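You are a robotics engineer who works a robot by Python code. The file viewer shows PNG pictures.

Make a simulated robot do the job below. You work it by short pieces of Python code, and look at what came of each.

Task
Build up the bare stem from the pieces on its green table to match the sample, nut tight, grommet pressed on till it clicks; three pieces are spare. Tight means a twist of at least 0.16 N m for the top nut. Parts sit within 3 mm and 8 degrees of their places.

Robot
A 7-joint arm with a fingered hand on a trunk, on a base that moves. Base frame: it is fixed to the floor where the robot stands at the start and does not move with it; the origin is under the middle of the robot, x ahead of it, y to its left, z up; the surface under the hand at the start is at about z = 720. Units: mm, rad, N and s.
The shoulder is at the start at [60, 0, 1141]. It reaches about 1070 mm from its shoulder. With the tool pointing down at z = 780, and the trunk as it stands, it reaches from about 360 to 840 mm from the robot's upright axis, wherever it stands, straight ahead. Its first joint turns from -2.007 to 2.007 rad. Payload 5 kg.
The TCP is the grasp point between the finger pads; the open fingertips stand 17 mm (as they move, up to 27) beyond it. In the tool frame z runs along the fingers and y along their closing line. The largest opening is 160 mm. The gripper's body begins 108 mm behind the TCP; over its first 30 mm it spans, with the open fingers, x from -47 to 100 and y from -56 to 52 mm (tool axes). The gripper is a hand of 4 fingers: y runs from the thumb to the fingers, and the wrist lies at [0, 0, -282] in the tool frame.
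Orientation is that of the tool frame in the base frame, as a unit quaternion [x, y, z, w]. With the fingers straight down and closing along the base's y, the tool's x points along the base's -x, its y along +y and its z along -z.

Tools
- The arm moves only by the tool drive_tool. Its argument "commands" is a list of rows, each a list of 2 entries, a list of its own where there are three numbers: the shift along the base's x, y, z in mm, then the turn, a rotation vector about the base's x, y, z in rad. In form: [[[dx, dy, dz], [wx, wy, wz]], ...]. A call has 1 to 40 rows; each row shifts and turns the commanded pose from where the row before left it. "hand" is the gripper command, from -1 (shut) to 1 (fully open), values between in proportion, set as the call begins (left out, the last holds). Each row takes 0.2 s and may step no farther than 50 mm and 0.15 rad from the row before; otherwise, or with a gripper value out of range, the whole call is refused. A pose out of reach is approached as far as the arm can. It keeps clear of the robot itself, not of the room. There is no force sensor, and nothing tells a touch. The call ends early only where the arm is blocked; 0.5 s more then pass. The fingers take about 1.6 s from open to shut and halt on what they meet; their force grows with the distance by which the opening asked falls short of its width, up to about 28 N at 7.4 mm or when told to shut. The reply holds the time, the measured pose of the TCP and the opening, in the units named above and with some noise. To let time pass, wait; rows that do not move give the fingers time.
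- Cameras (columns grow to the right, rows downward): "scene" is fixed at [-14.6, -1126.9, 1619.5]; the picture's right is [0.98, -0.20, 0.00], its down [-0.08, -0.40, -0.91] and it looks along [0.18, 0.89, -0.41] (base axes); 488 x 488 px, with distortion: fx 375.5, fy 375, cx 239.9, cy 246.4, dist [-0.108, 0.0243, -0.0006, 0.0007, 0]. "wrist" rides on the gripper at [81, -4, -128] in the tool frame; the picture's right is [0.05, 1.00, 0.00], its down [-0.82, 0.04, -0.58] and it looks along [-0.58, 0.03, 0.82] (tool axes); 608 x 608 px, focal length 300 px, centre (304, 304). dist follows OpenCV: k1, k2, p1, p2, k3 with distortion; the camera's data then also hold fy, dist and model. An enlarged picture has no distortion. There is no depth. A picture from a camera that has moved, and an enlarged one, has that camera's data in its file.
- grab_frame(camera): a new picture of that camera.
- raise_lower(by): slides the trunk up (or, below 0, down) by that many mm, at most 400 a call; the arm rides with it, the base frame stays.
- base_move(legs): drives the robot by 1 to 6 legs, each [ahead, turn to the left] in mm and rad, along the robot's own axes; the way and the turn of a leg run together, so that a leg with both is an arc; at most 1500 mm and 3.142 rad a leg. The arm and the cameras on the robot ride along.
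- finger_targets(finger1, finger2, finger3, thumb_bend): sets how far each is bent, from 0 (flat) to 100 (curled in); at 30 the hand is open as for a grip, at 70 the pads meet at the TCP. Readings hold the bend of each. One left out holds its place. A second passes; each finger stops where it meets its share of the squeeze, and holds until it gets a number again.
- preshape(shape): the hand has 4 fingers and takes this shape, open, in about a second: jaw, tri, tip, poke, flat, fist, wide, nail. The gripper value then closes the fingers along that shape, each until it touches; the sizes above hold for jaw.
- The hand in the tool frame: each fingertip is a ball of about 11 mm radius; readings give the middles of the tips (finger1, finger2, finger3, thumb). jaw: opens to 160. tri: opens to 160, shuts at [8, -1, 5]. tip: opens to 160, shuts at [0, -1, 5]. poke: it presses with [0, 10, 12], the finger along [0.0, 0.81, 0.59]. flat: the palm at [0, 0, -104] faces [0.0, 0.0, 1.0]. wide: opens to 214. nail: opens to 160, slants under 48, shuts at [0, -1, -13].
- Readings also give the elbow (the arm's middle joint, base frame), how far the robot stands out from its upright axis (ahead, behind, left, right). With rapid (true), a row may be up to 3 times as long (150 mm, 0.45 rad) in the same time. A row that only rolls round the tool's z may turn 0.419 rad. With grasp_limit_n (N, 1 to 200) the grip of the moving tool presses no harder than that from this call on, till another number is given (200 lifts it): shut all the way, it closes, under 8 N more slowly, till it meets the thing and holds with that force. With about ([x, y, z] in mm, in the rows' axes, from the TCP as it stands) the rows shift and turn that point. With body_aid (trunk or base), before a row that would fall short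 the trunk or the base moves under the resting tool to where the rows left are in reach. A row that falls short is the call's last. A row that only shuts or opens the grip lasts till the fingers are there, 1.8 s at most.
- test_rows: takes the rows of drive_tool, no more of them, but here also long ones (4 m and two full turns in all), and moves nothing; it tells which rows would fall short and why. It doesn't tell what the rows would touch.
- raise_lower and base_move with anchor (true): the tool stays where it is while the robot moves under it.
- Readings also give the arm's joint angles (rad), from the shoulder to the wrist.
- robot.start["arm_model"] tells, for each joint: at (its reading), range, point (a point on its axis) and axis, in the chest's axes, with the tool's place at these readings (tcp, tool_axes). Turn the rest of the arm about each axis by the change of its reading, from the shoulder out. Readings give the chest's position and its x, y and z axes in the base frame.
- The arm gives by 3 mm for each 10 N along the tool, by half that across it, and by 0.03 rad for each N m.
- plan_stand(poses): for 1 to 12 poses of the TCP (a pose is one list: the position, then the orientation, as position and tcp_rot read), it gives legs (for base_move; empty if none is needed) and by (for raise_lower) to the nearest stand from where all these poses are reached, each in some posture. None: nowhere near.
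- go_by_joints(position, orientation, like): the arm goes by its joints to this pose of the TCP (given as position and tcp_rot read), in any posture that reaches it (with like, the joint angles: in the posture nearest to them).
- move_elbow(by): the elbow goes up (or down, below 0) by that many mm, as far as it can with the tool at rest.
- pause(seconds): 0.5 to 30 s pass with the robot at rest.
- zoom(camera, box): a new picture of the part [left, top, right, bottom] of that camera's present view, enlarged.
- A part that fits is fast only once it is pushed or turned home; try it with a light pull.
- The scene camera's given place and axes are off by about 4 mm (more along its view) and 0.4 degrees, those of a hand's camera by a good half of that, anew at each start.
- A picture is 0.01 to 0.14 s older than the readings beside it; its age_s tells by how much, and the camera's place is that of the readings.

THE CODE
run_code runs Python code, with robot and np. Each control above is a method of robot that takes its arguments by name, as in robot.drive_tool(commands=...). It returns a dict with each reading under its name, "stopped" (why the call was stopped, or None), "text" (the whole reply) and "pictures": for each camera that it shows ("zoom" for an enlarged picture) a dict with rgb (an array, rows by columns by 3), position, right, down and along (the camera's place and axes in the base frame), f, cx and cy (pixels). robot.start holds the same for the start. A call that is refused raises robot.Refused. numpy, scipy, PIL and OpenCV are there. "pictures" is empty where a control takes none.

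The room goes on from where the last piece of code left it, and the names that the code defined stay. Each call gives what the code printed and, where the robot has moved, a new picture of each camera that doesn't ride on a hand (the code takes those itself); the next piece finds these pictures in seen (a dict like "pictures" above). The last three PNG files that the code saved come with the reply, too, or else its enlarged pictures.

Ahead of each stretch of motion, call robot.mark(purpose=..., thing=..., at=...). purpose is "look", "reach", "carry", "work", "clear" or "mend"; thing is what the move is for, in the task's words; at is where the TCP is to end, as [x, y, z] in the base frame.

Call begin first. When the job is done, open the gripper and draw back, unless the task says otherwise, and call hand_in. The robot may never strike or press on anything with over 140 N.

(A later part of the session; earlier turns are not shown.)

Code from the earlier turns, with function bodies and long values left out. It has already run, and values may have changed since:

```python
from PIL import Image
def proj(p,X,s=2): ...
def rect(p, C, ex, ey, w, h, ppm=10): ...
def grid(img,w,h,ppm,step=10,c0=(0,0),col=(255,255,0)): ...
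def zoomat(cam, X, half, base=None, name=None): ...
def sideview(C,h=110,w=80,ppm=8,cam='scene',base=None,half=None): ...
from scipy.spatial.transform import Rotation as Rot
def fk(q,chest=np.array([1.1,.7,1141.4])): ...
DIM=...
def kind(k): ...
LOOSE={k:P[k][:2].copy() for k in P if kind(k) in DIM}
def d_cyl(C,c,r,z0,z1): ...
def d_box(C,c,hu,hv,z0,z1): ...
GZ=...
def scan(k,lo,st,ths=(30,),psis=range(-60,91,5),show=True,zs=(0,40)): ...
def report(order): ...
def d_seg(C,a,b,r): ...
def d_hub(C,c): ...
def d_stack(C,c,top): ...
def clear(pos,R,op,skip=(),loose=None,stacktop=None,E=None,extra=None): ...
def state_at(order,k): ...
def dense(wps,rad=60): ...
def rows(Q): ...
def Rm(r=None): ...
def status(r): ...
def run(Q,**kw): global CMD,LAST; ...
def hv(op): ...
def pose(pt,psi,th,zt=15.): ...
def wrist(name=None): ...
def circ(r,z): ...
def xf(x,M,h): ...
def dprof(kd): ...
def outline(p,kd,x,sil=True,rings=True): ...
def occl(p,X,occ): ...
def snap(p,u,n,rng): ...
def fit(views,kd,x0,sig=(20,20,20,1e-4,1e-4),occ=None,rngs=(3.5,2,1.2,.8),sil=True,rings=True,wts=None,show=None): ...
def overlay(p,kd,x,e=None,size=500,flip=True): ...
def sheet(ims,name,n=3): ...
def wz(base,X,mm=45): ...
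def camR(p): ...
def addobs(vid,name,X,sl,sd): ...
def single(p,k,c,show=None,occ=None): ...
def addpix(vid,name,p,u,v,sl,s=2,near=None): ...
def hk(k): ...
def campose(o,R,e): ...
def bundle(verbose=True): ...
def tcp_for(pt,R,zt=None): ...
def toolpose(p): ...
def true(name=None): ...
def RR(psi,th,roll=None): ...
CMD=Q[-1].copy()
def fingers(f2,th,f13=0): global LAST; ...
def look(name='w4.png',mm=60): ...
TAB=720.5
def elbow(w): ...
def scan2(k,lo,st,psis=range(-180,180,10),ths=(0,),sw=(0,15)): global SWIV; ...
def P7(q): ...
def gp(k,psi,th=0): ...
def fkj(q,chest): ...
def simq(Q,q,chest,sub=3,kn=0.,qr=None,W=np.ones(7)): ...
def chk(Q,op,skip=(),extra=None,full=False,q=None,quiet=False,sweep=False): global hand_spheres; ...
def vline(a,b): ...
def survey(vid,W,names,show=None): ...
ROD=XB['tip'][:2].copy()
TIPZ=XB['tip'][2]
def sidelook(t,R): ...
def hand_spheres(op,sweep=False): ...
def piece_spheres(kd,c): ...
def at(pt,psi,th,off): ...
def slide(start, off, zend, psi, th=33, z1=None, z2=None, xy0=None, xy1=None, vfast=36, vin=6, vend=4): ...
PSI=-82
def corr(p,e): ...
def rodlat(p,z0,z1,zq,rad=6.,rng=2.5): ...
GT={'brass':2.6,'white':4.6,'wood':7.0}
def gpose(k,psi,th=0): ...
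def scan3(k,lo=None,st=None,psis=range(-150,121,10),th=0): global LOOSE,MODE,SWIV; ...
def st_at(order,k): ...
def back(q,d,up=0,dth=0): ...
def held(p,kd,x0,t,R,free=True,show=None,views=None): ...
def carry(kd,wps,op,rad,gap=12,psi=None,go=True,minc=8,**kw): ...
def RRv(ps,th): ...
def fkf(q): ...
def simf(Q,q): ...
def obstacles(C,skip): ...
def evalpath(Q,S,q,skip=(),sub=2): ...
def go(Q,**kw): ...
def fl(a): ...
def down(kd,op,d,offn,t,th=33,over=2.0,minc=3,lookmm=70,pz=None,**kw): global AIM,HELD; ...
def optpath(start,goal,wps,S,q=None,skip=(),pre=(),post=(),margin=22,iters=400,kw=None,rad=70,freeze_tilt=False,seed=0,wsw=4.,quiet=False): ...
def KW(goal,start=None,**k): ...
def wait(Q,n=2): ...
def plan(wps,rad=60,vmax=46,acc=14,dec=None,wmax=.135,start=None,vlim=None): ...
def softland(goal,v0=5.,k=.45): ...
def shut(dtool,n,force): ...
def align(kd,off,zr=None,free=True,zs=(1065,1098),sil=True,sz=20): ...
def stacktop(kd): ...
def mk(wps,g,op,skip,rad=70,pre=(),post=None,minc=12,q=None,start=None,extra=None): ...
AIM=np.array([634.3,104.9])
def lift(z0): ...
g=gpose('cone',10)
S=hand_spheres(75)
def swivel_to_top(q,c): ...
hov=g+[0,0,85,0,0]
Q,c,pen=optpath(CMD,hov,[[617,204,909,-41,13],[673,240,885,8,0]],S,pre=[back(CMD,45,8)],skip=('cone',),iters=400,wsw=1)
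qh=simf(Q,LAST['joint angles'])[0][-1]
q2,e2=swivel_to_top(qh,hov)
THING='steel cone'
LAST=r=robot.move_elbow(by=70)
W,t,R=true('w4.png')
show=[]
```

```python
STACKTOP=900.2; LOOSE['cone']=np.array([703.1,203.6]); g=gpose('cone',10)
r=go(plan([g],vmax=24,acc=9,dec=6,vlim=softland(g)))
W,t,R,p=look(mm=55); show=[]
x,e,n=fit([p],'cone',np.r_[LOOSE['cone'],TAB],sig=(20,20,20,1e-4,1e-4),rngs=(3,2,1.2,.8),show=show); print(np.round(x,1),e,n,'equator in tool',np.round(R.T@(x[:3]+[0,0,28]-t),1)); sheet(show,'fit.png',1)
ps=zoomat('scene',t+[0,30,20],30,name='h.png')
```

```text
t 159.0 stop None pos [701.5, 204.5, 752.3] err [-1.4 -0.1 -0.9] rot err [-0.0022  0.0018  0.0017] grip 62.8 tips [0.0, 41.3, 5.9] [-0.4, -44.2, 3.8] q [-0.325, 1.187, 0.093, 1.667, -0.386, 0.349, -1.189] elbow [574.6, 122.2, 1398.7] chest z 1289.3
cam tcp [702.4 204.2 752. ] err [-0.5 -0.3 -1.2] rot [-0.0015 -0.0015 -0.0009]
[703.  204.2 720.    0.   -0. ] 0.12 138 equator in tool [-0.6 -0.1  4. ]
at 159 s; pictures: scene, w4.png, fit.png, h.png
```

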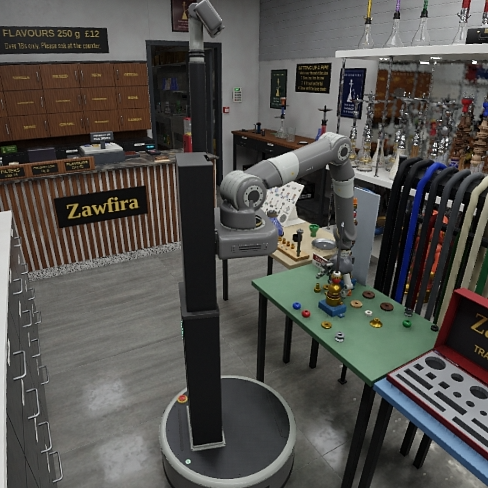

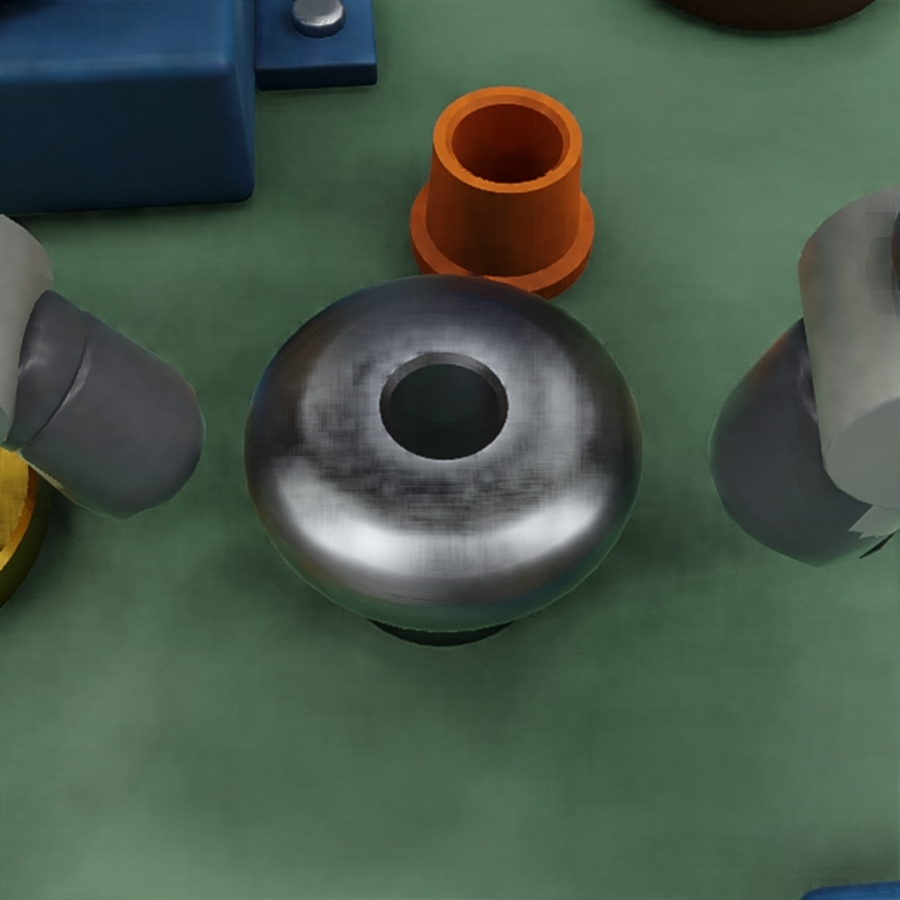

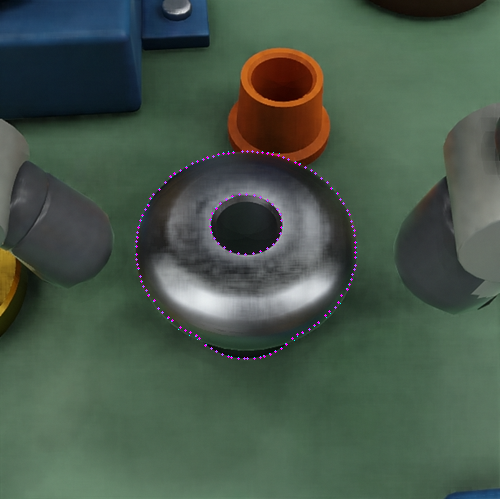

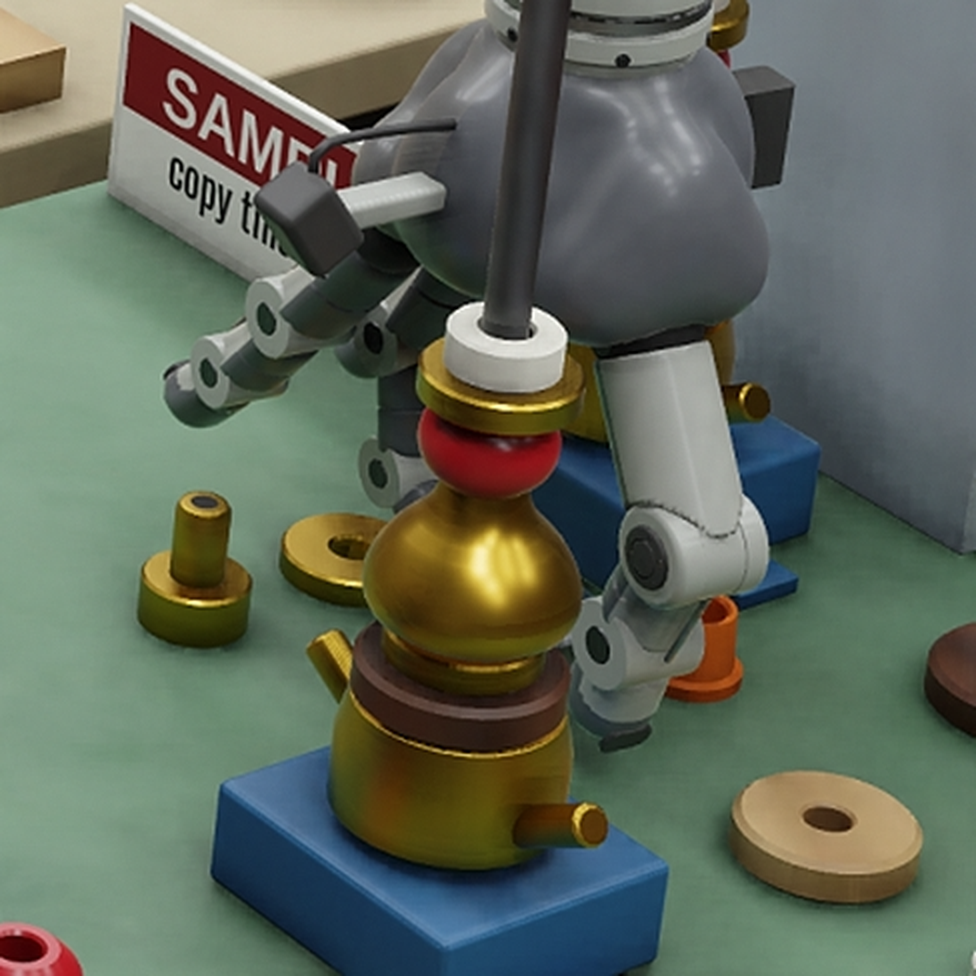

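```python
r=shut([-0.4,0.8,-0.3],5,10)
def fitcone(W,t,R,p,x0):
    tp=[t+R@np.array(a) for a in LAST['fingertips']];occ=np.array([[*tp[1],12],[*tp[3],14]])
    x,e,n=fit([p],'cone',x0,sig=(20,20,20,.2,.2),rngs=(3,2,1.2,.8),occ=occ); print(np.round(x[:3],1),'tilt',np.round(np.degrees(x[3:]),1),e,n,'centre in tool',np.round(R.T@(x[:3]+[0,0,18]-t),1)); return x
W,t,R,p=look(mm=55); x=fitcone(W,t,R,p,x)
LOOSE.pop('cone')
if 41<r['grip_width']<49:
    robot.mark(purpose='carry',thing=THING,at=[637,105,935])
    r=run(plan([CMD+[0,0,14,0,0]],vmax=6,acc=3)); print(r['bend'])
    W,t,R,p=look(mm=55); x=fitcone(W,t,R,p,x+[0,0,14,0,0])
```

```text
t 161.5 stop None pos [702.9, 204.3, 753.6] err [-0.3 -1.1  0.1] rot err [-0.0022  0.0018  0.0017] grip 42.8 tips [0.2, 31.4, 5.5] [0.6, -33.2, 4.0] q [-0.325, 1.187, 0.093, 1.665, -0.387, 0.353, -1.19] elbow [573.5, 121.9, 1398.3] chest z 1289.3
[25.0, 59.0, 19.0, 60.0]
cam tcp [703.1 204.8 753.4] err [-0.1 -0.7 -0.1] rot [-0.0014  0.0006 -0.0007]
[702.6 204.1 720.8] tilt [ 0.3 -0.6] 0.12 113 centre in tool [ 0.6 -0.6 14.7]
t 162.8 stop None pos [702.3, 202.9, 767.2] err [-0.9 -2.5 -0.3] rot err [-0.0022  0.0018  0.0017] grip 42.8 tips [0.2, 31.4, 5.5] [0.6, -33.2, 4.0] q [-0.319, 1.154, 0.098, 1.688, -0.389, 0.363, -1.194] elbow [570.0, 121.7, 1410.3] chest z 1289.3
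[27.0, 59.0, 19.0, 60.0]
cam tcp [704.5 204.4 767.3] err [ 1.3 -1.  -0.2] rot [-0.0026 -0.0032 -0.0008]
[704.  203.7 734.7] tilt [ 0.2 -0.9] 0.08 110 centre in tool [ 0.6 -0.6 14.6]
at 163 s; pictures: scene, w4.png
```

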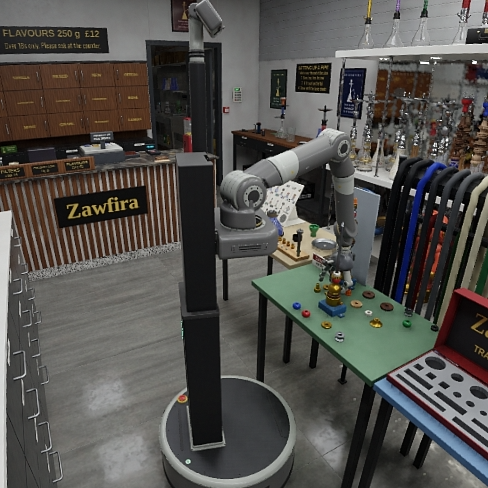

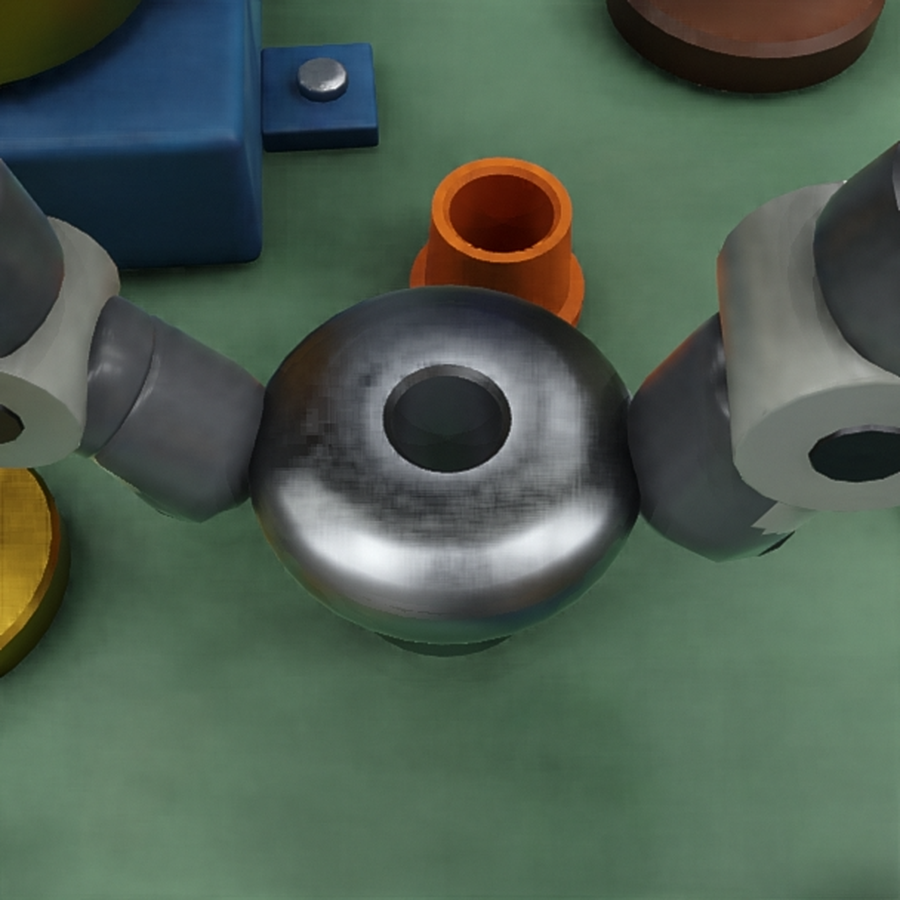

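```python
HELD=np.array([0.6,-0.6,14.6]); THING='steel cone'
top=at([*AIM,TIPZ+18+12],PSI,0,HELD); print(top)
S=np.vstack([hand_spheres(43,True),piece_spheres('cone',HELD)])
Q,c,pen=optpath(CMD,top,[[690,195,1000,5,0],[660,160,1190,-40,0]],S,pre=[CMD+[0,0,70,0,0]],post=[top+[0,0,14,0,0]],kw=dict(vmax=42,acc=9,dec=7),freeze_tilt=True,wsw=1.)
print(np.round(Q))
```

```text
[ 634.9776647   104.38934302 1164.58521097  -82.            0.        ]
cost 15.5 pen 0.0 rows 24 its 399 wps [[690, 195, 1067, 5, 0], [654, 157, 1175, -31, 0]]
 clr 10nut 10nut 15nut 23samp 24samp 24samp 26samp 27samp 28samp 30samp 29rod 22rod 22samp 21rod 26rod 30rod 29rod 27rod 24rod 23rod 22rod 21rod 18rod 14rod 11rod
 margins [1.64 0.46 2.37 0.46 2.47 1.78 1.68] q end [-0.27  0.16 -0.03  2.11 -0.27  1.03 -0.17]
[[ 7.030e+02  2.050e+02  7.680e+02  1.000e+01  0.000e+00]
 [ 7.030e+02  2.050e+02  7.720e+02  1.000e+01  0.000e+00]
 [ 7.030e+02  2.050e+02  7.840e+02  1.000e+01  0.000e+00]
 [ 7.030e+02  2.050e+02  8.050e+02  1.000e+01  0.000e+00]
 [ 7.030e+02  2.050e+02  8.350e+02  1.000e+01  0.000e+00]
 [ 7.010e+02  2.040e+02  8.730e+02  9.000e+00  0.000e+00]
 [ 6.990e+02  2.020e+02  9.130e+02  8.000e+00  0.000e+00]
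 [ 6.960e+02  2.000e+02  9.540e+02  7.000e+00  0.000e+00]
 [ 6.940e+02  1.980e+02  9.940e+02  7.000e+00  0.000e+00]
 [ 6.910e+02  1.950e+02  1.035e+03  4.000e+00  0.000e+00]
 [ 6.840e+02  1.890e+02  1.074e+03 -1.000e+00  0.000e+00]
 [ 6.760e+02  1.810e+02  1.107e+03 -9.000e+00  0.000e+00]
 [ 6.690e+02  1.730e+02  1.130e+03 -1.600e+01  0.000e+00]
 [ 6.620e+02  1.650e+02  1.147e+03 -2.400e+01  0.000e+00]
 [ 6.570e+02  1.570e+02  1.160e+03 -3.100e+01  0.000e+00]
 [ 6.520e+02  1.490e+02  1.168e+03 -3.800e+01  0.000e+00]
 [ 6.490e+02  1.410e+02  1.174e+03 -4.600e+01  0.000e+00]
 [ 6.450e+02  1.340e+02  1.176e+03 -5.300e+01  0.000e+00]
 [ 6.430e+02  1.260e+02  1.177e+03 -6.100e+01  0.000e+00]
 [ 6.400e+02  1.190e+02  1.177e+03 -6.800e+01  0.000e+00]
 [ 6.380e+02  1.140e+02  1.176e+03 -7.300e+01  0.000e+00]
 [ 6.370e+02  1.090e+02  1.175e+03 -7.700e+01  0.000e+00]
 [ 6.360e+02  1.060e+02  1.172e+03 -8.000e+01  0.000e+00]
 [ 6.350e+02  1.040e+02  1.168e+03 -8.200e+01  0.000e+00]
 [ 6.350e+02  1.040e+02  1.165e+03 -8.200e+01  0.000e+00]]
at 163 s; pictures: none, as the robot has not moved
```

```python
robot.mark(purpose='carry',thing=THING,at=fl(top))
go(Q); print(LAST['bend'])
d,offn,t,x=align('cone',HELD)
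```

```text
t 168.1 stop None pos [634.4, 103.6, 1163.4] err [-0.6 -0.8 -1.2] rot err [-0.0015  0.0013  0.0048] grip 42.7 tips [0.2, 31.4, 5.5] [0.6, -33.2, 4.0] q [-0.265, 0.159, -0.024, 2.107, -0.271, 1.026, -0.18] elbow [312.3, 24.0, 1667.0] chest z 1291.0
[27.0, 59.0, 19.0, 60.0]
cam tcp [ 634.6  103.4 1164.6] err [-0.4 -1.   0. ] rot [-0.0018  0.0017  0.005 ]
wrist fit [ 633.9  103.7 1131.9] tilt [-0.9 -0.3] 0.1 110 centre in tool [ 0.5 -0.6 14.7]
rod lat wrist 1.38 0.1 0.04 39 scene 0.16 0.06 -0.2 40 | scene fit [ 635.9  102.5 1131.5] 0.12 109
piece-rod lateral: wrist 0.27 scene 0.72 => offset [ 0.01 -1.3 ] plain [-1.66 -0.13] gap over tip 11.9
at 168 s; pictures: scene, fit.png
```

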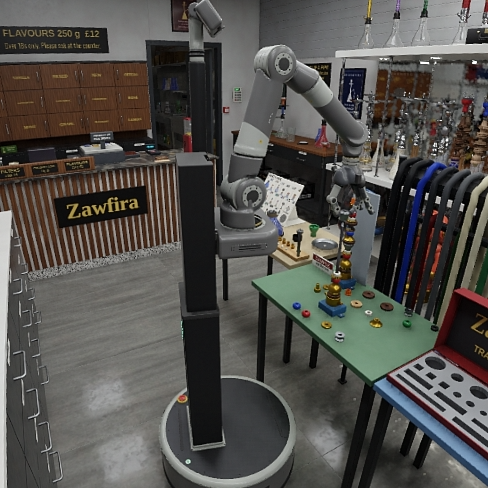

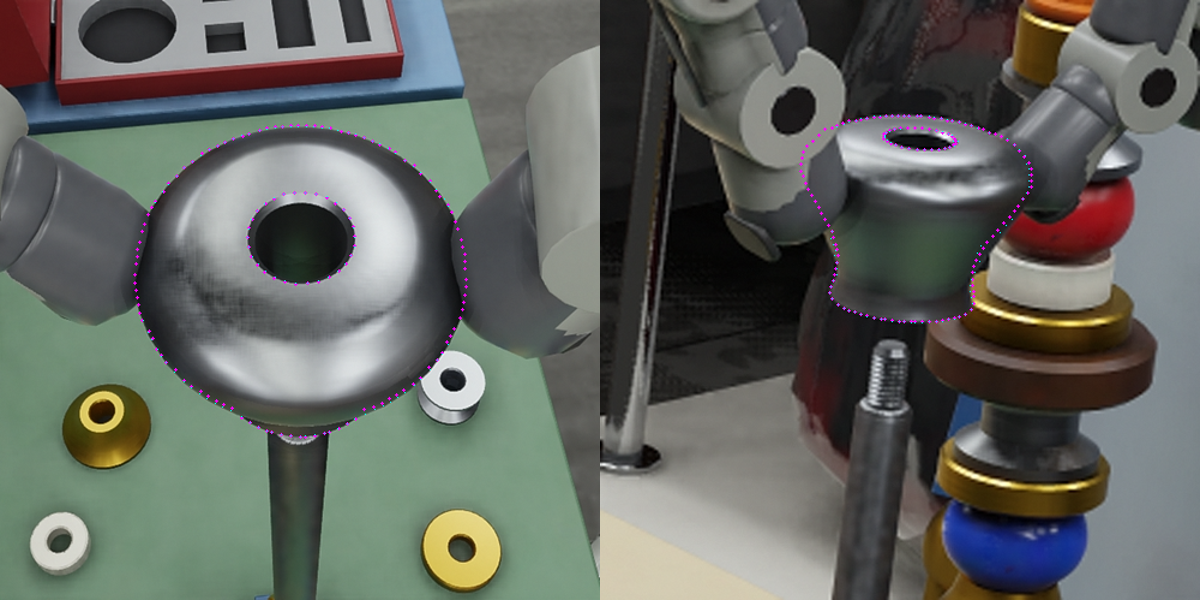

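```python
x=down('cone',43,d,offn,t,pz=5.2,over=1.5,vin=5)
```

```text
aim [634.18 105.48] pivot over bottom 27.5
rows 27 min clearance (14.4, 'rod/0') at row 15 | limit margins [1.19 0.47 2.35 0.4  2.05 1.84 2.22] min|q6| 0.8 max dq 0.16 q end [-0.76  0.82 -0.21  2.01 -0.79  0.8   0.78]
t 174.0 stop None pos [631.2, 104.7, 952.4] err [-3.3 -3.1 18.5] rot err [-0.0116  0.0141 -0.0097] grip 17.5 tips [0.2, 16.6, 2.9] [-0.2, -15.4, 2.7] q [-0.778, 0.796, -0.229, 2.002, -0.761, 0.843, 0.709] elbow [442.1, 204.5, 1535.1] chest z 1291.0
[22.0, 68.0, 22.0, 68.0]
cam tcp [630.7 104.4 953.2] err [-3.8 -3.5 19.3] rot [-0.0126  0.0137 -0.0086]
cone [632.3 103.4 922.5] tilt deg [-3.8  1.3] 0.09 11 tips over its bottom [27.9 28.8] centre in tool [ 6.   1.7 11.2]
seat expected 900.2
at 174 s; pictures: scene, w4.png, h.png
```

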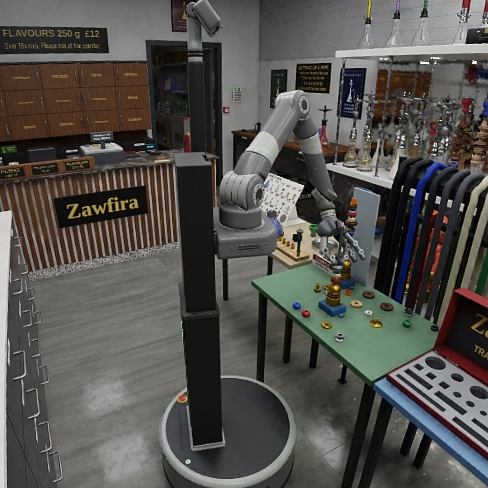

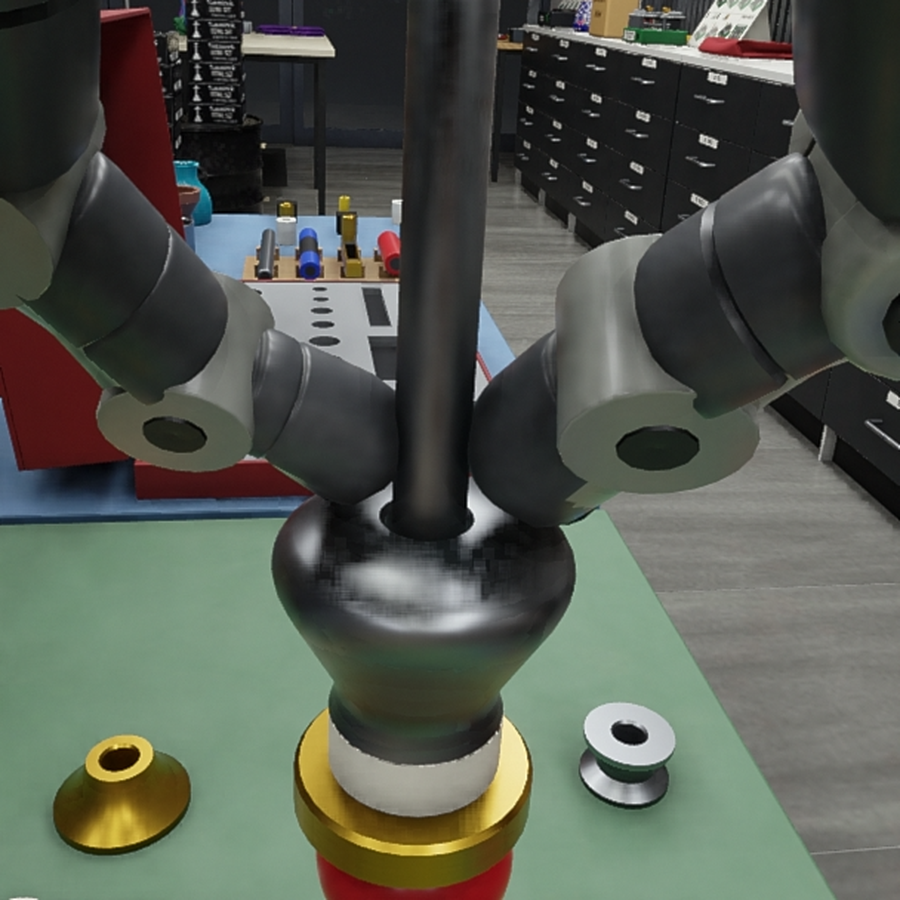

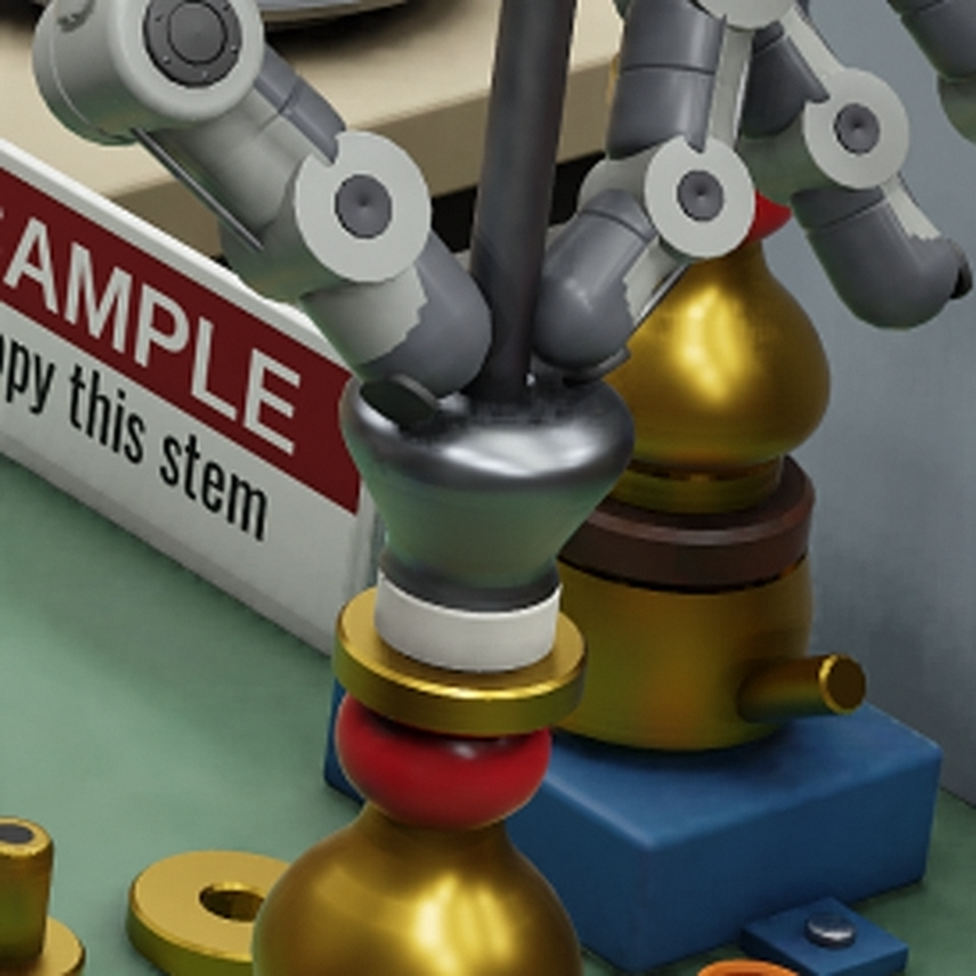

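```python
robot.mark(purpose='clear',thing='steel cone',at=fl(CMD+[0,0,24,0,0]))
run(np.array([CMD,CMD+[0,0,12,0,0],CMD+[0,0,21,0,0],CMD+[0,0,24,0,0]]))
LAST=robot.preshape(shape='nail'); MODE='nail'; status(LAST)
STACKTOP+=36; stacktop('cone')
W,t,R,p=look(mm=70)
zoomat('scene',[*ROD,850],45,name='h.png')
```

```text
t 175.3 stop None pos [632.9, 107.8, 958.4] err [-1.6 -0.   0.5] rot err [ 0.0036  0.0024 -0.0029] grip 10.3 tips [-0.3, 15.8, 4.6] [0.1, -14.9, 4.5] q [-0.787, 0.764, -0.236, 2.026, -0.761, 0.826, 0.721] elbow [437.4, 203.5, 1543.7] chest z 1291.6
t 176.2 stop None pos [633.8, 107.0, 957.0] err [-0.7 -0.8 -0.9] rot err [ 0.0036  0.0024 -0.0029] grip 159.8 tips [-1.3, 87.5, 7.8] [-0.2, -87.8, 6.6] q [-0.787, 0.766, -0.236, 2.026, -0.761, 0.826, 0.719] elbow [437.4, 203.5, 1543.7] chest z 1291.8
stack top by scene 937.8 expected 936.2 0.14 24
cam tcp [632.7 107.3 958.5] err [-1.8 -0.6  0.6] rot [ 0.0022 -0.0004 -0.0054]
at 176 s; pictures: scene, w4.png, h.png
```

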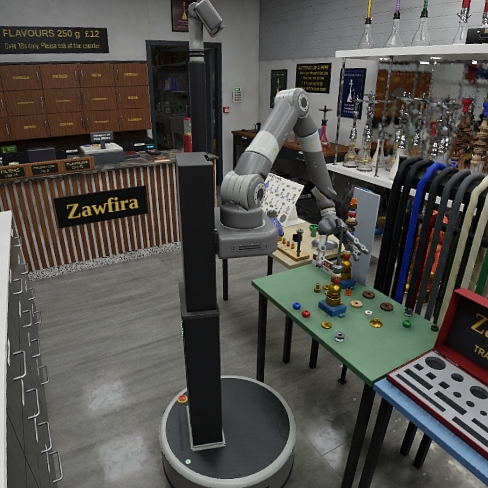

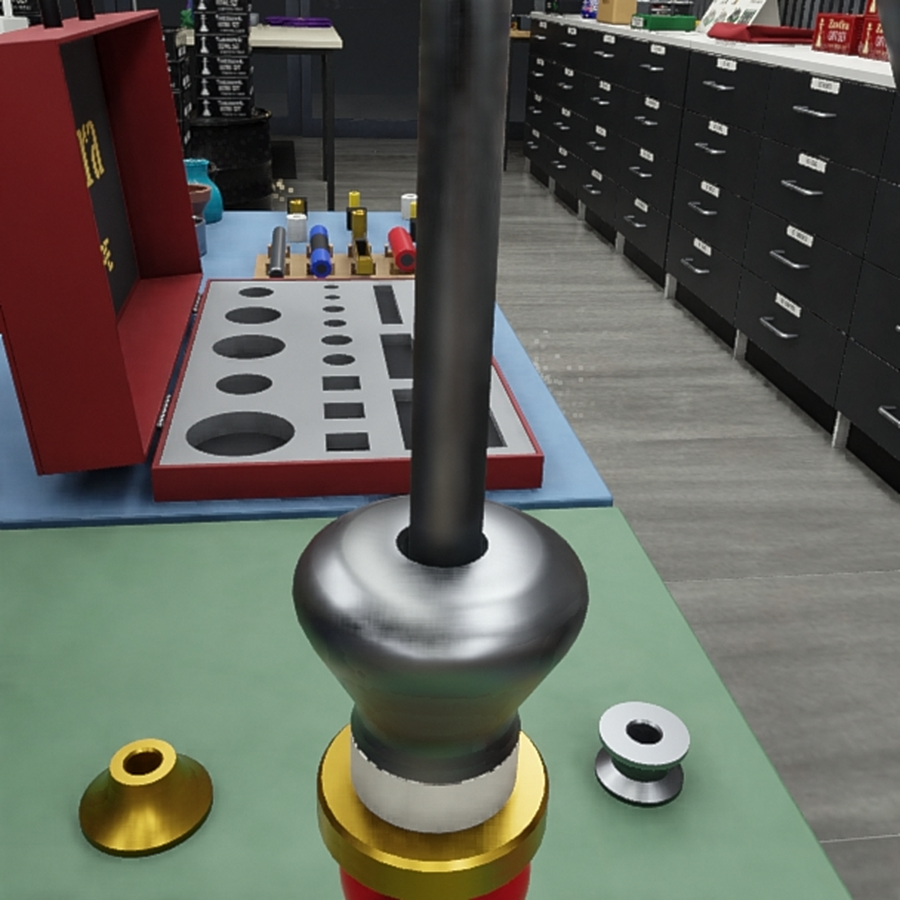

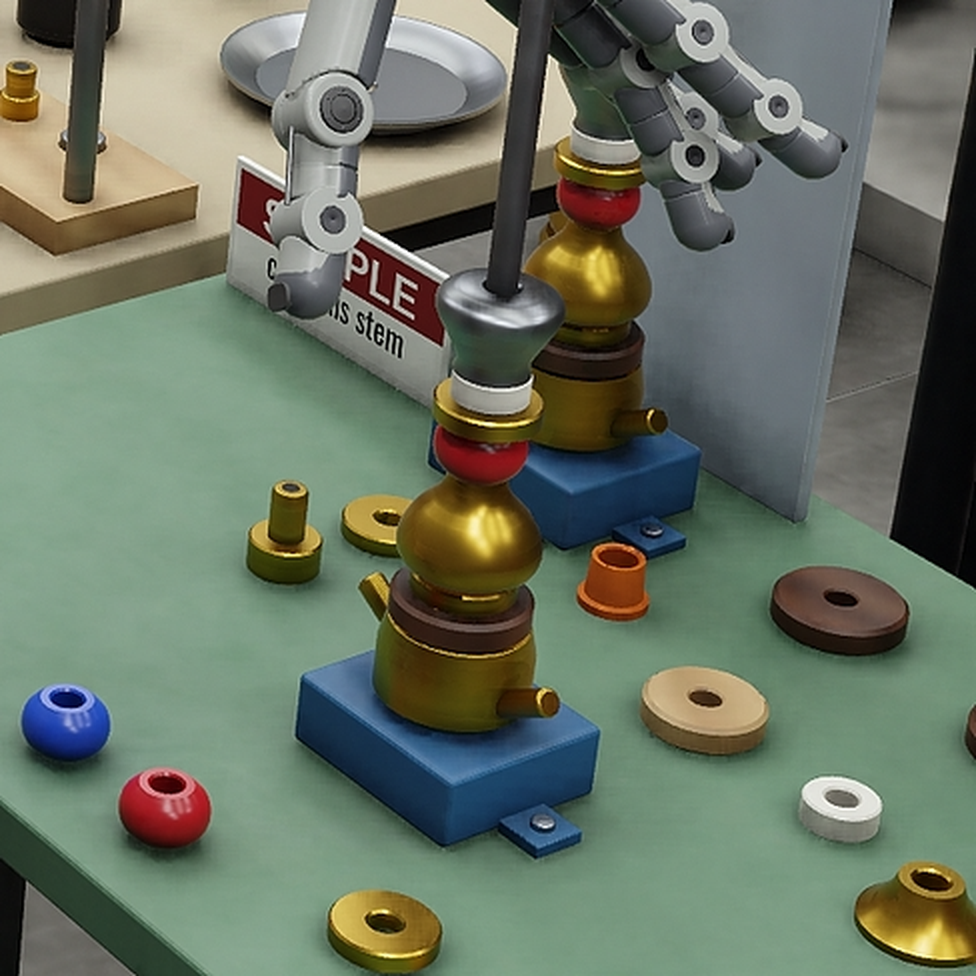

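```python
print(GT,GZ,DIM,CMD)
scan3('wood2')
for psi in (-50,):
    g=gpose('wood2',psi); print(g)
    S=hand_spheres(64)
    QA,c,pen=optpath(CMD,g,[[640,117,1080,-83,34],[720,40,1080,-70,5],[850,55,880,psi,0]],S,skip=('wood2',),post=[g+[0,0,60,0,0]],kw=KW(g),iters=300)
    QB,c,pen=optpath(CMD,g,[[640,165,985,-82,25],[740,150,960,-65,8],[850,75,860,psi,0]],S,skip=('wood2',),post=[g+[0,0,60,0,0]],kw=KW(g),iters=300)
```

```text
{'brass': 2.6, 'white': 4.6, 'wood': 7.0} {'wood': 12.5, 'brass': 12.5, 'onion': 12.8, 'red': 12.7, 'blue': 12.7, 'white': 12.5, 'cone': 27.5, 'bell': 23, 'spool': 12.5, 'nut': 12, 'grommet': 14} {'wood': (56, 12.6), 'brass': (42, 8.5), 'onion': (55, 44), 'red': (35, 25), 'blue': (35, 25), 'green': (35, 25), 'white': (30.4, 11.1), 'cone': (48, 36), 'bell': (49, 22), 'spool': (36, 22), 'nut': (32, 40), 'grommet': (30, 23), 'light': (50, 12), 'black': (30, 11)} [634.48141899 107.83361813 957.86077654 -82.          33.        ]
wood2 -100:4spool -90:20rack/ -80:21white -70:20white -60:20rack/ -50:22rack/ -40:27rack/ -30:14wood1
[877.60953581  66.28824012 727.5        -50.           0.        ]
cost 21.7 pen 1.0 rows 21 its 299 wps [[631, 103, 1062, -75, 37], [658, 66, 1069, -78, -2], [816, 56, 857, -67, 1]]
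 clr 13stac 17stac 19rod 23rod 23rod 26rod 26rod 26rod 27rod 26rod 36rod 47stac 54stac 69stac 69rack 41rack 22rack 13rack 12rack 12rack 12rack 12rack
 margins [1.13 0.68 2.3  0.41 2.04 1.94 2.28] q end [-0.05  1.46  0.09  1.03 -0.34  0.77 -0.72]
cost 16.9 pen 1.0 rows 17 its 299 wps [[662, 161, 978, -92, 33], [772, 145, 935, -77, 2], [830, 90, 836, -52, 5]]
 clr 13stac 15stac 17stac 22stac 23stac 22stac 25stac 29stac 35stac 48boar 52rack 36rack 20rack 13rack 12rack 12rack 12rack 12rack
 margins [1.16 1.08 2.31 0.54 2.1  1.88 2.28] q end [ 0.04  1.47  0.25  1.03 -0.61  0.8  -0.59]
at 176 s; pictures: none, as the robot has not moved
```

```python
g=gpose('wood2',-42); g[2]=728.3
QB,c,pen=optpath(CMD,g,[[655,160,980,-86,30],[770,140,935,-70,3],[845,85,840,-48,0]],S,skip=('wood2',),post=[g+[0,0,60,0,0]],kw=KW(g),iters=400)
if pen<2:
    THING='dark wood disc'
    robot.mark(purpose='reach',thing=THING,at=fl(g))
    go(QB,hand=hv(57))
    W,t,R,p=look(mm=60); show=[]
    x=held(p,'wood',np.r_[LOOSE['wood2'],TAB,0,0],t,R,free=False,show=show)
    Image.fromarray(show[0]).resize((700,700)).save('fit.png')
```

```text
cost 16.6 pen 1.0 rows 19 its 399 wps [[666, 159, 977, -97, 31], [764, 141, 925, -95, 0], [823, 82, 830, -61, 0]]
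 clr 13stac 14stac 15stac 19stac 22stac 22stac 23samp 25samp 24stac 31stac 49stac 64rack 51rack 37rack 24rack 17rack 16rack 16rack 16rack 16rack
 margins [1.16 1.08 2.28 0.54 2.1  1.87 2.28] q end [ 0.05  1.47  0.28  1.03 -0.65  0.8  -0.72]
t 180.4 stop None pos [875.8, 65.0, 727.4] err [-1.7 -1.4 -0.9] rot err [-0.0004  0.0045 -0.0035] grip 57.2 tips [-1.1, 38.8, -5.7] [0.1, -40.2, -7.5] q [0.044, 1.473, 0.267, 1.031, -0.635, 0.799, -0.723] elbow [611.5, -4.3, 1291.4] chest z 1291.8
cam tcp [876.5  65.3 729.2] err [-1.  -1.2  0.9] rot [-0.002  -0.0002 -0.0026]
wood [876.   65.  720.9] tilt deg [0. 0.] 0.1 132 tips over its bottom [14.  15.9] centre in tool [ 0.2 -0.5  2. ]
at 180 s; pictures: scene, w4.png, fit.png
```

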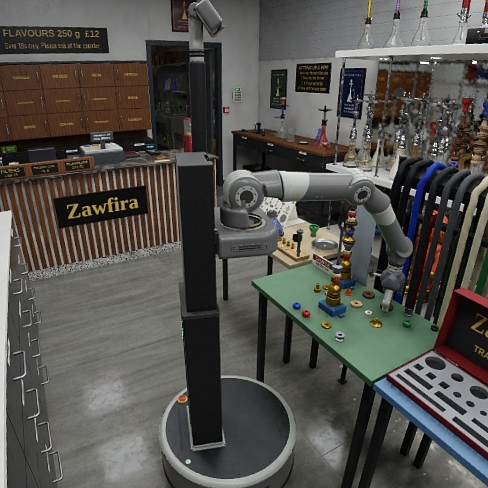

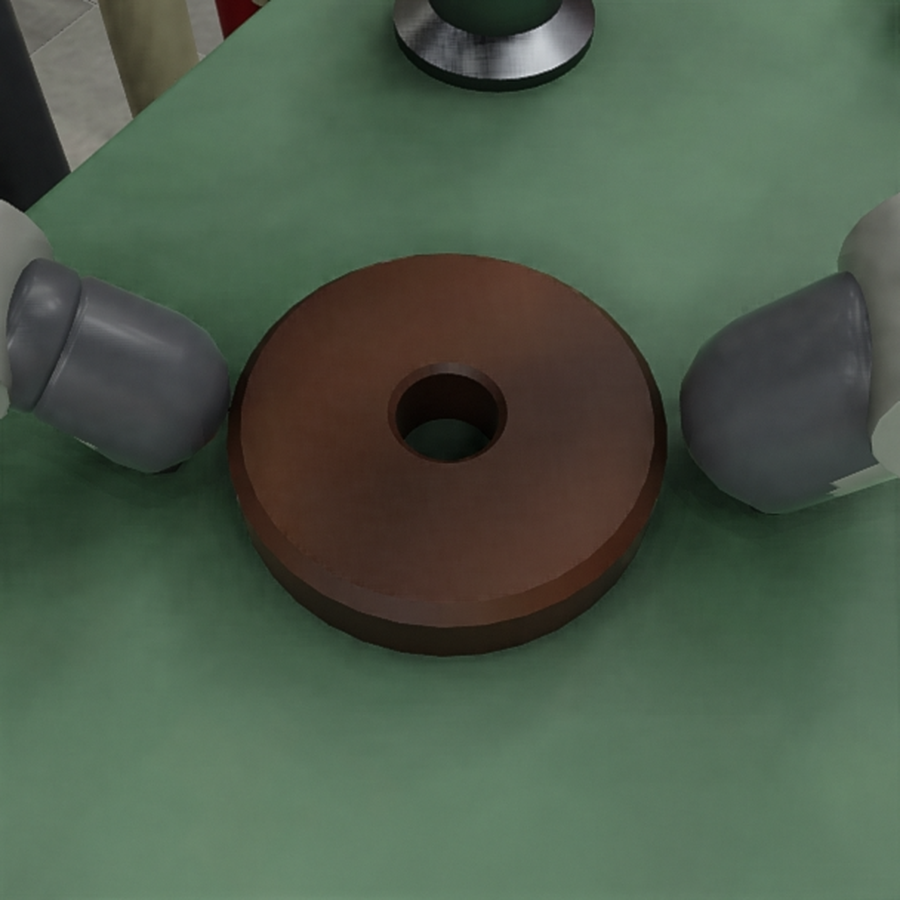

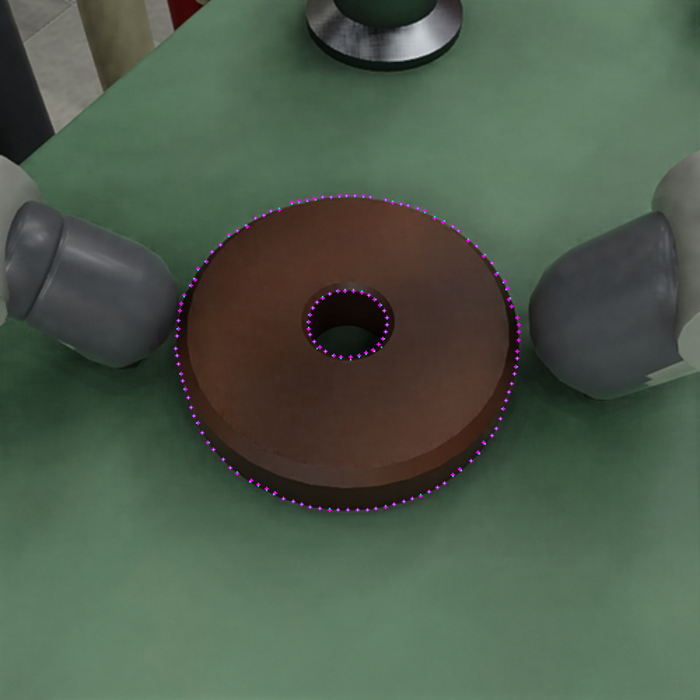

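```python
r=shut((0.2,1.2,2.3),4,5)
print(r['grip_width'])
W,t,R,p=look(mm=60)
x=held(p,'wood',np.r_[LOOSE['wood2'],TAB,0,0],t,R)
```

```text
t 181.6 stop None pos [877.7, 66.7, 726.8] err [-0.4 -0.8  0.8] rot err [-0.0012  0.0026 -0.0035] grip 47.5 tips [0.3, 32.5, -11.2] [0.3, -35.8, -10.4] q [0.042, 1.48, 0.269, 1.021, -0.635, 0.803, -0.724] elbow [608.3, -4.2, 1288.1] chest z 1291.8
[12.0, 63.0, 12.0, 47.0]
47.5
cam tcp [877.7  66.9 727.4] err [-0.4 -0.6  1.4] rot [ 0.0001 -0.0021 -0.0033]
wood [875.6  66.  720.6] tilt deg [0.6 0.4] 0.07 114 tips over its bottom [18.1 17.2] centre in tool [ 1.  -2.1  0.5]
at 182 s; pictures: scene, w4.png
```

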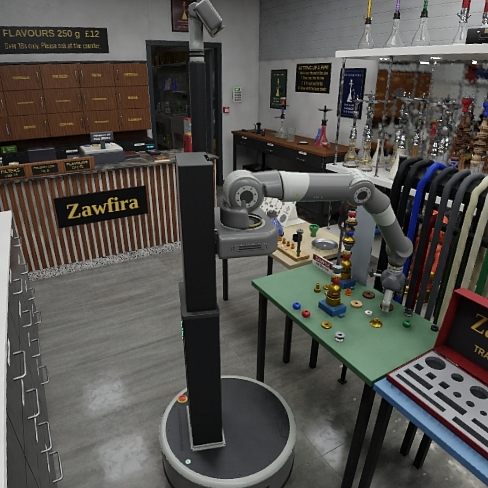

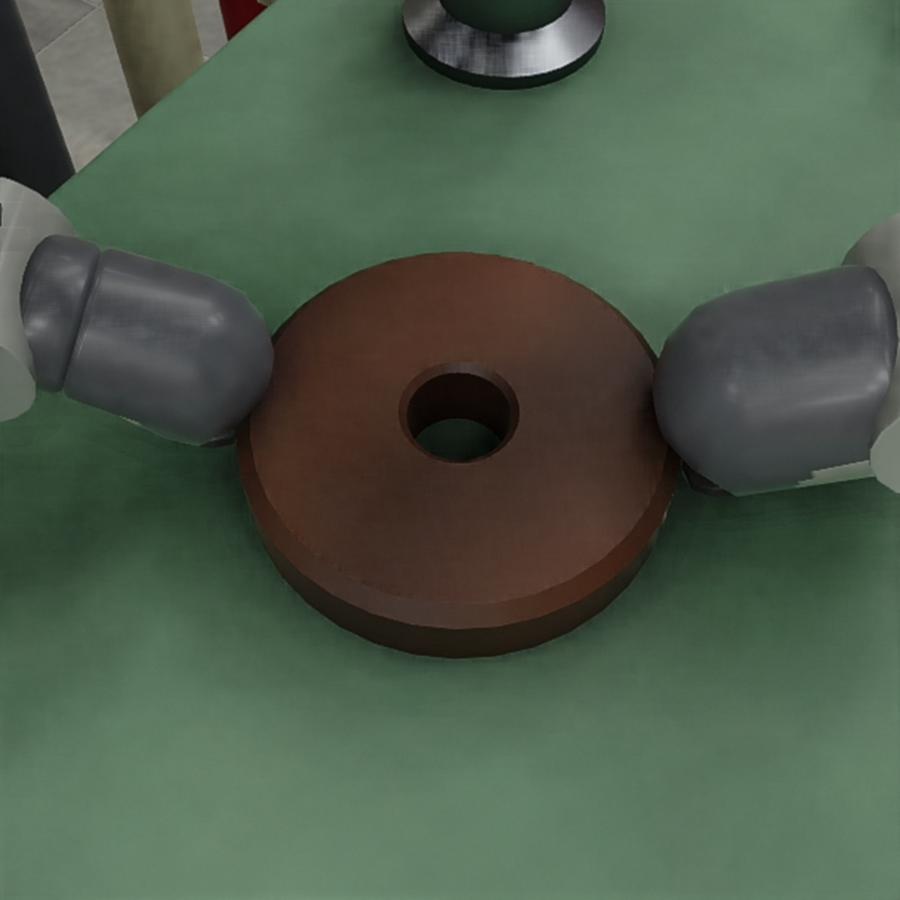

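```python
robot.mark(purpose='carry',thing=THING,at=fl(at([*AIM,TIPZ+18],PSI,0,np.array([.4,-2.7,2.2]))))
run(np.array([CMD+[0,0,z,0,0] for z in (0,1.5,4,9,14)]))
W,t,R,p=look(mm=60)
x=held(p,'wood',np.r_[t+R@np.array([.5,-2.5,2])-[0,0,6.3],0,0],t,R)
```

```text
t 182.8 stop None pos [878.1, 66.1, 738.7] err [-0.  -1.4 -1.3] rot err [-0.0012  0.0026 -0.0035] grip 46.3 tips [0.3, 32.5, -12.4] [0.3, -35.8, -12.8] q [0.045, 1.447, 0.269, 1.056, -0.634, 0.803, -0.721] elbow [605.9, -5.3, 1301.1] chest z 1291.8
cam tcp [877.8  65.2 739.6] err [-0.3 -2.3 -0.4] rot [ 0.0004 -0.0029 -0.0021]
wood [875.9  64.2 731.9] tilt deg [-0.4  1.2] 0.08 116 tips over its bottom [20.1 20.4] centre in tool [ 0.8 -2.   1.4]
at 183 s; pictures: scene, w4.png
```

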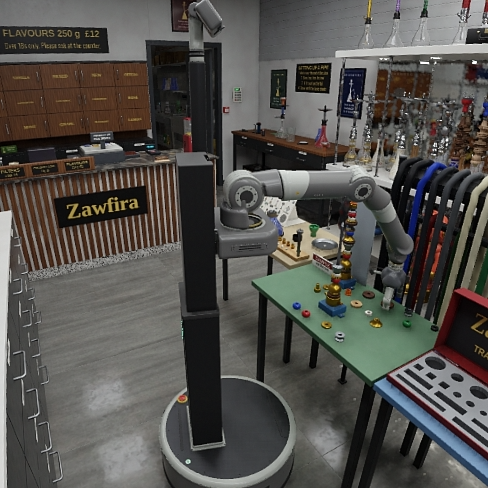

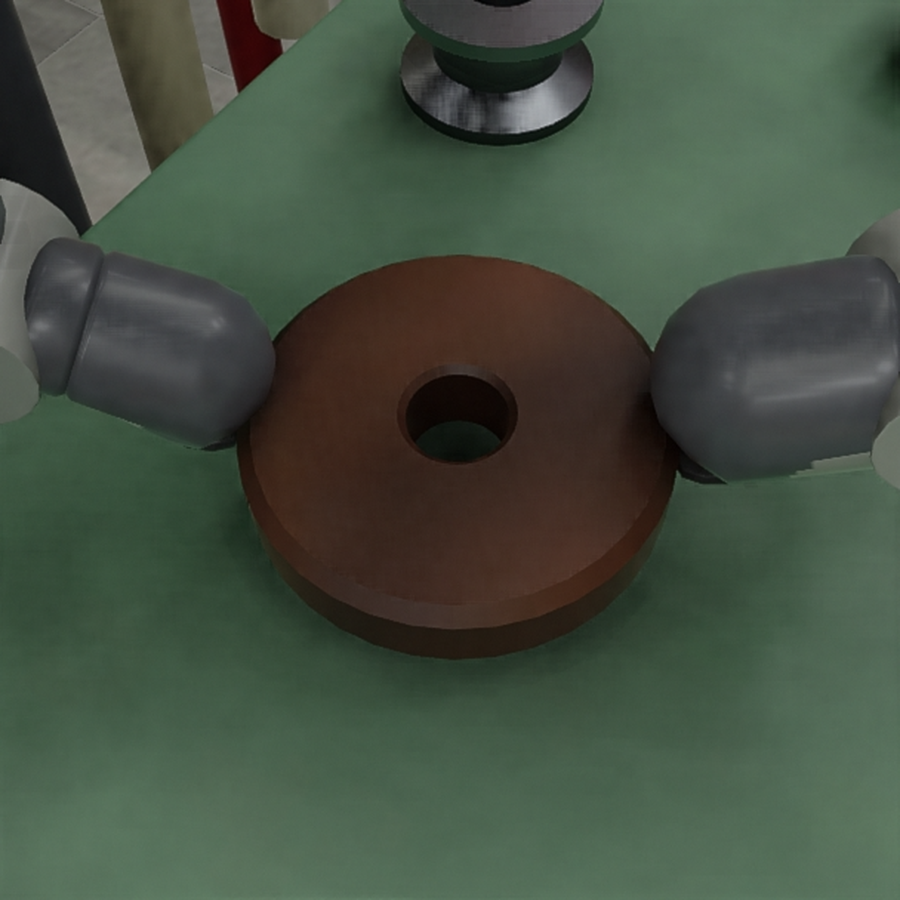

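```python
LOOSE.pop('wood2'); HELD=np.array([0.7,-2.1,1.5])
def carry2(kd,wps,op,gap=12,pre=None,psi=None,wsw=1.,iters=300,maxpen=2,kw=None):
    psi=PSI if psi is None else psi
    top=at([*AIM,TIPZ+DIM[kd][1]/2+gap],psi,0,HELD)
    S=np.vstack([hand_spheres(op,MODE=='tip'),piece_spheres(kd,HELD)])
    Q,c,pen=optpath(CMD,top,wps,S,pre=[CMD+[0,0,45,0,0]] if pre is None else pre,post=[top+[0,0,14,0,0]],kw=kw or dict(vmax=42,acc=9,dec=7),freeze_tilt=True,wsw=wsw,iters=iters)
    if pen>maxpen: print('NOT RUN'); return False
    robot.mark(purpose='carry',thing=THING,at=fl(top))
    r=go(Q); print(LAST['bend']); return r is not None
if carry2('wood',[[800,60,1000,-60,0],[690,85,1160,-78,0]],47):
    d,offn,t,x=align('wood',HELD)
```

```text
cost 15.9 pen 0.2 rows 19 its 299 wps [[792, 62, 980, -44, 0], [713, 76, 1135, -84, 0]]
 clr 15rack 15rack 15rack 17rack 24rack 37rack 53rack 68boar 68boar 70rod 68rod 68rod 48rod 31rod 22rod 20rod 19rod 22rod 18rod 15rod
 margins [1.83 0.52 2.25 0.44 2.23 1.86 2.28] q end [ 0.04  0.21  0.32  2.13 -0.34  0.96 -0.07]
t 186.8 stop None pos [635.1, 105.0, 1138.4] err [-1.4  0.5 -1.4] rot err [ 0.0011  0.0043 -0.0024] grip 45.8 tips [0.3, 32.5, -12.4] [0.1, -37.3, -12.5] q [0.047, 0.211, 0.319, 2.129, -0.34, 0.953, -0.063] elbow [338.8, 5.4, 1664.2] chest z 1292.2
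[22.0, 63.0, 23.0, 46.0]
cam tcp [ 635.1  104.  1139.2] err [-1.3 -0.5 -0.6] rot [-0.0007  0.0023 -0.005 ]
wrist fit [ 632.9  104.4 1131.6] tilt [0.2 0.9] 0.09 117 centre in tool [ 0.7 -2.1  1.3]
rod lat wrist 1.89 0.08 -0.09 39 scene 0.16 0.06 -0.2 40 | scene fit [ 634.8  103.8 1133.6] 0.12 110
piece-rod lateral: wrist 0.73 scene -1.15 => offset [-0.94  0.76] plain [-2.82  0.85] gap over tip 11.6
at 187 s; pictures: scene, fit.png
```

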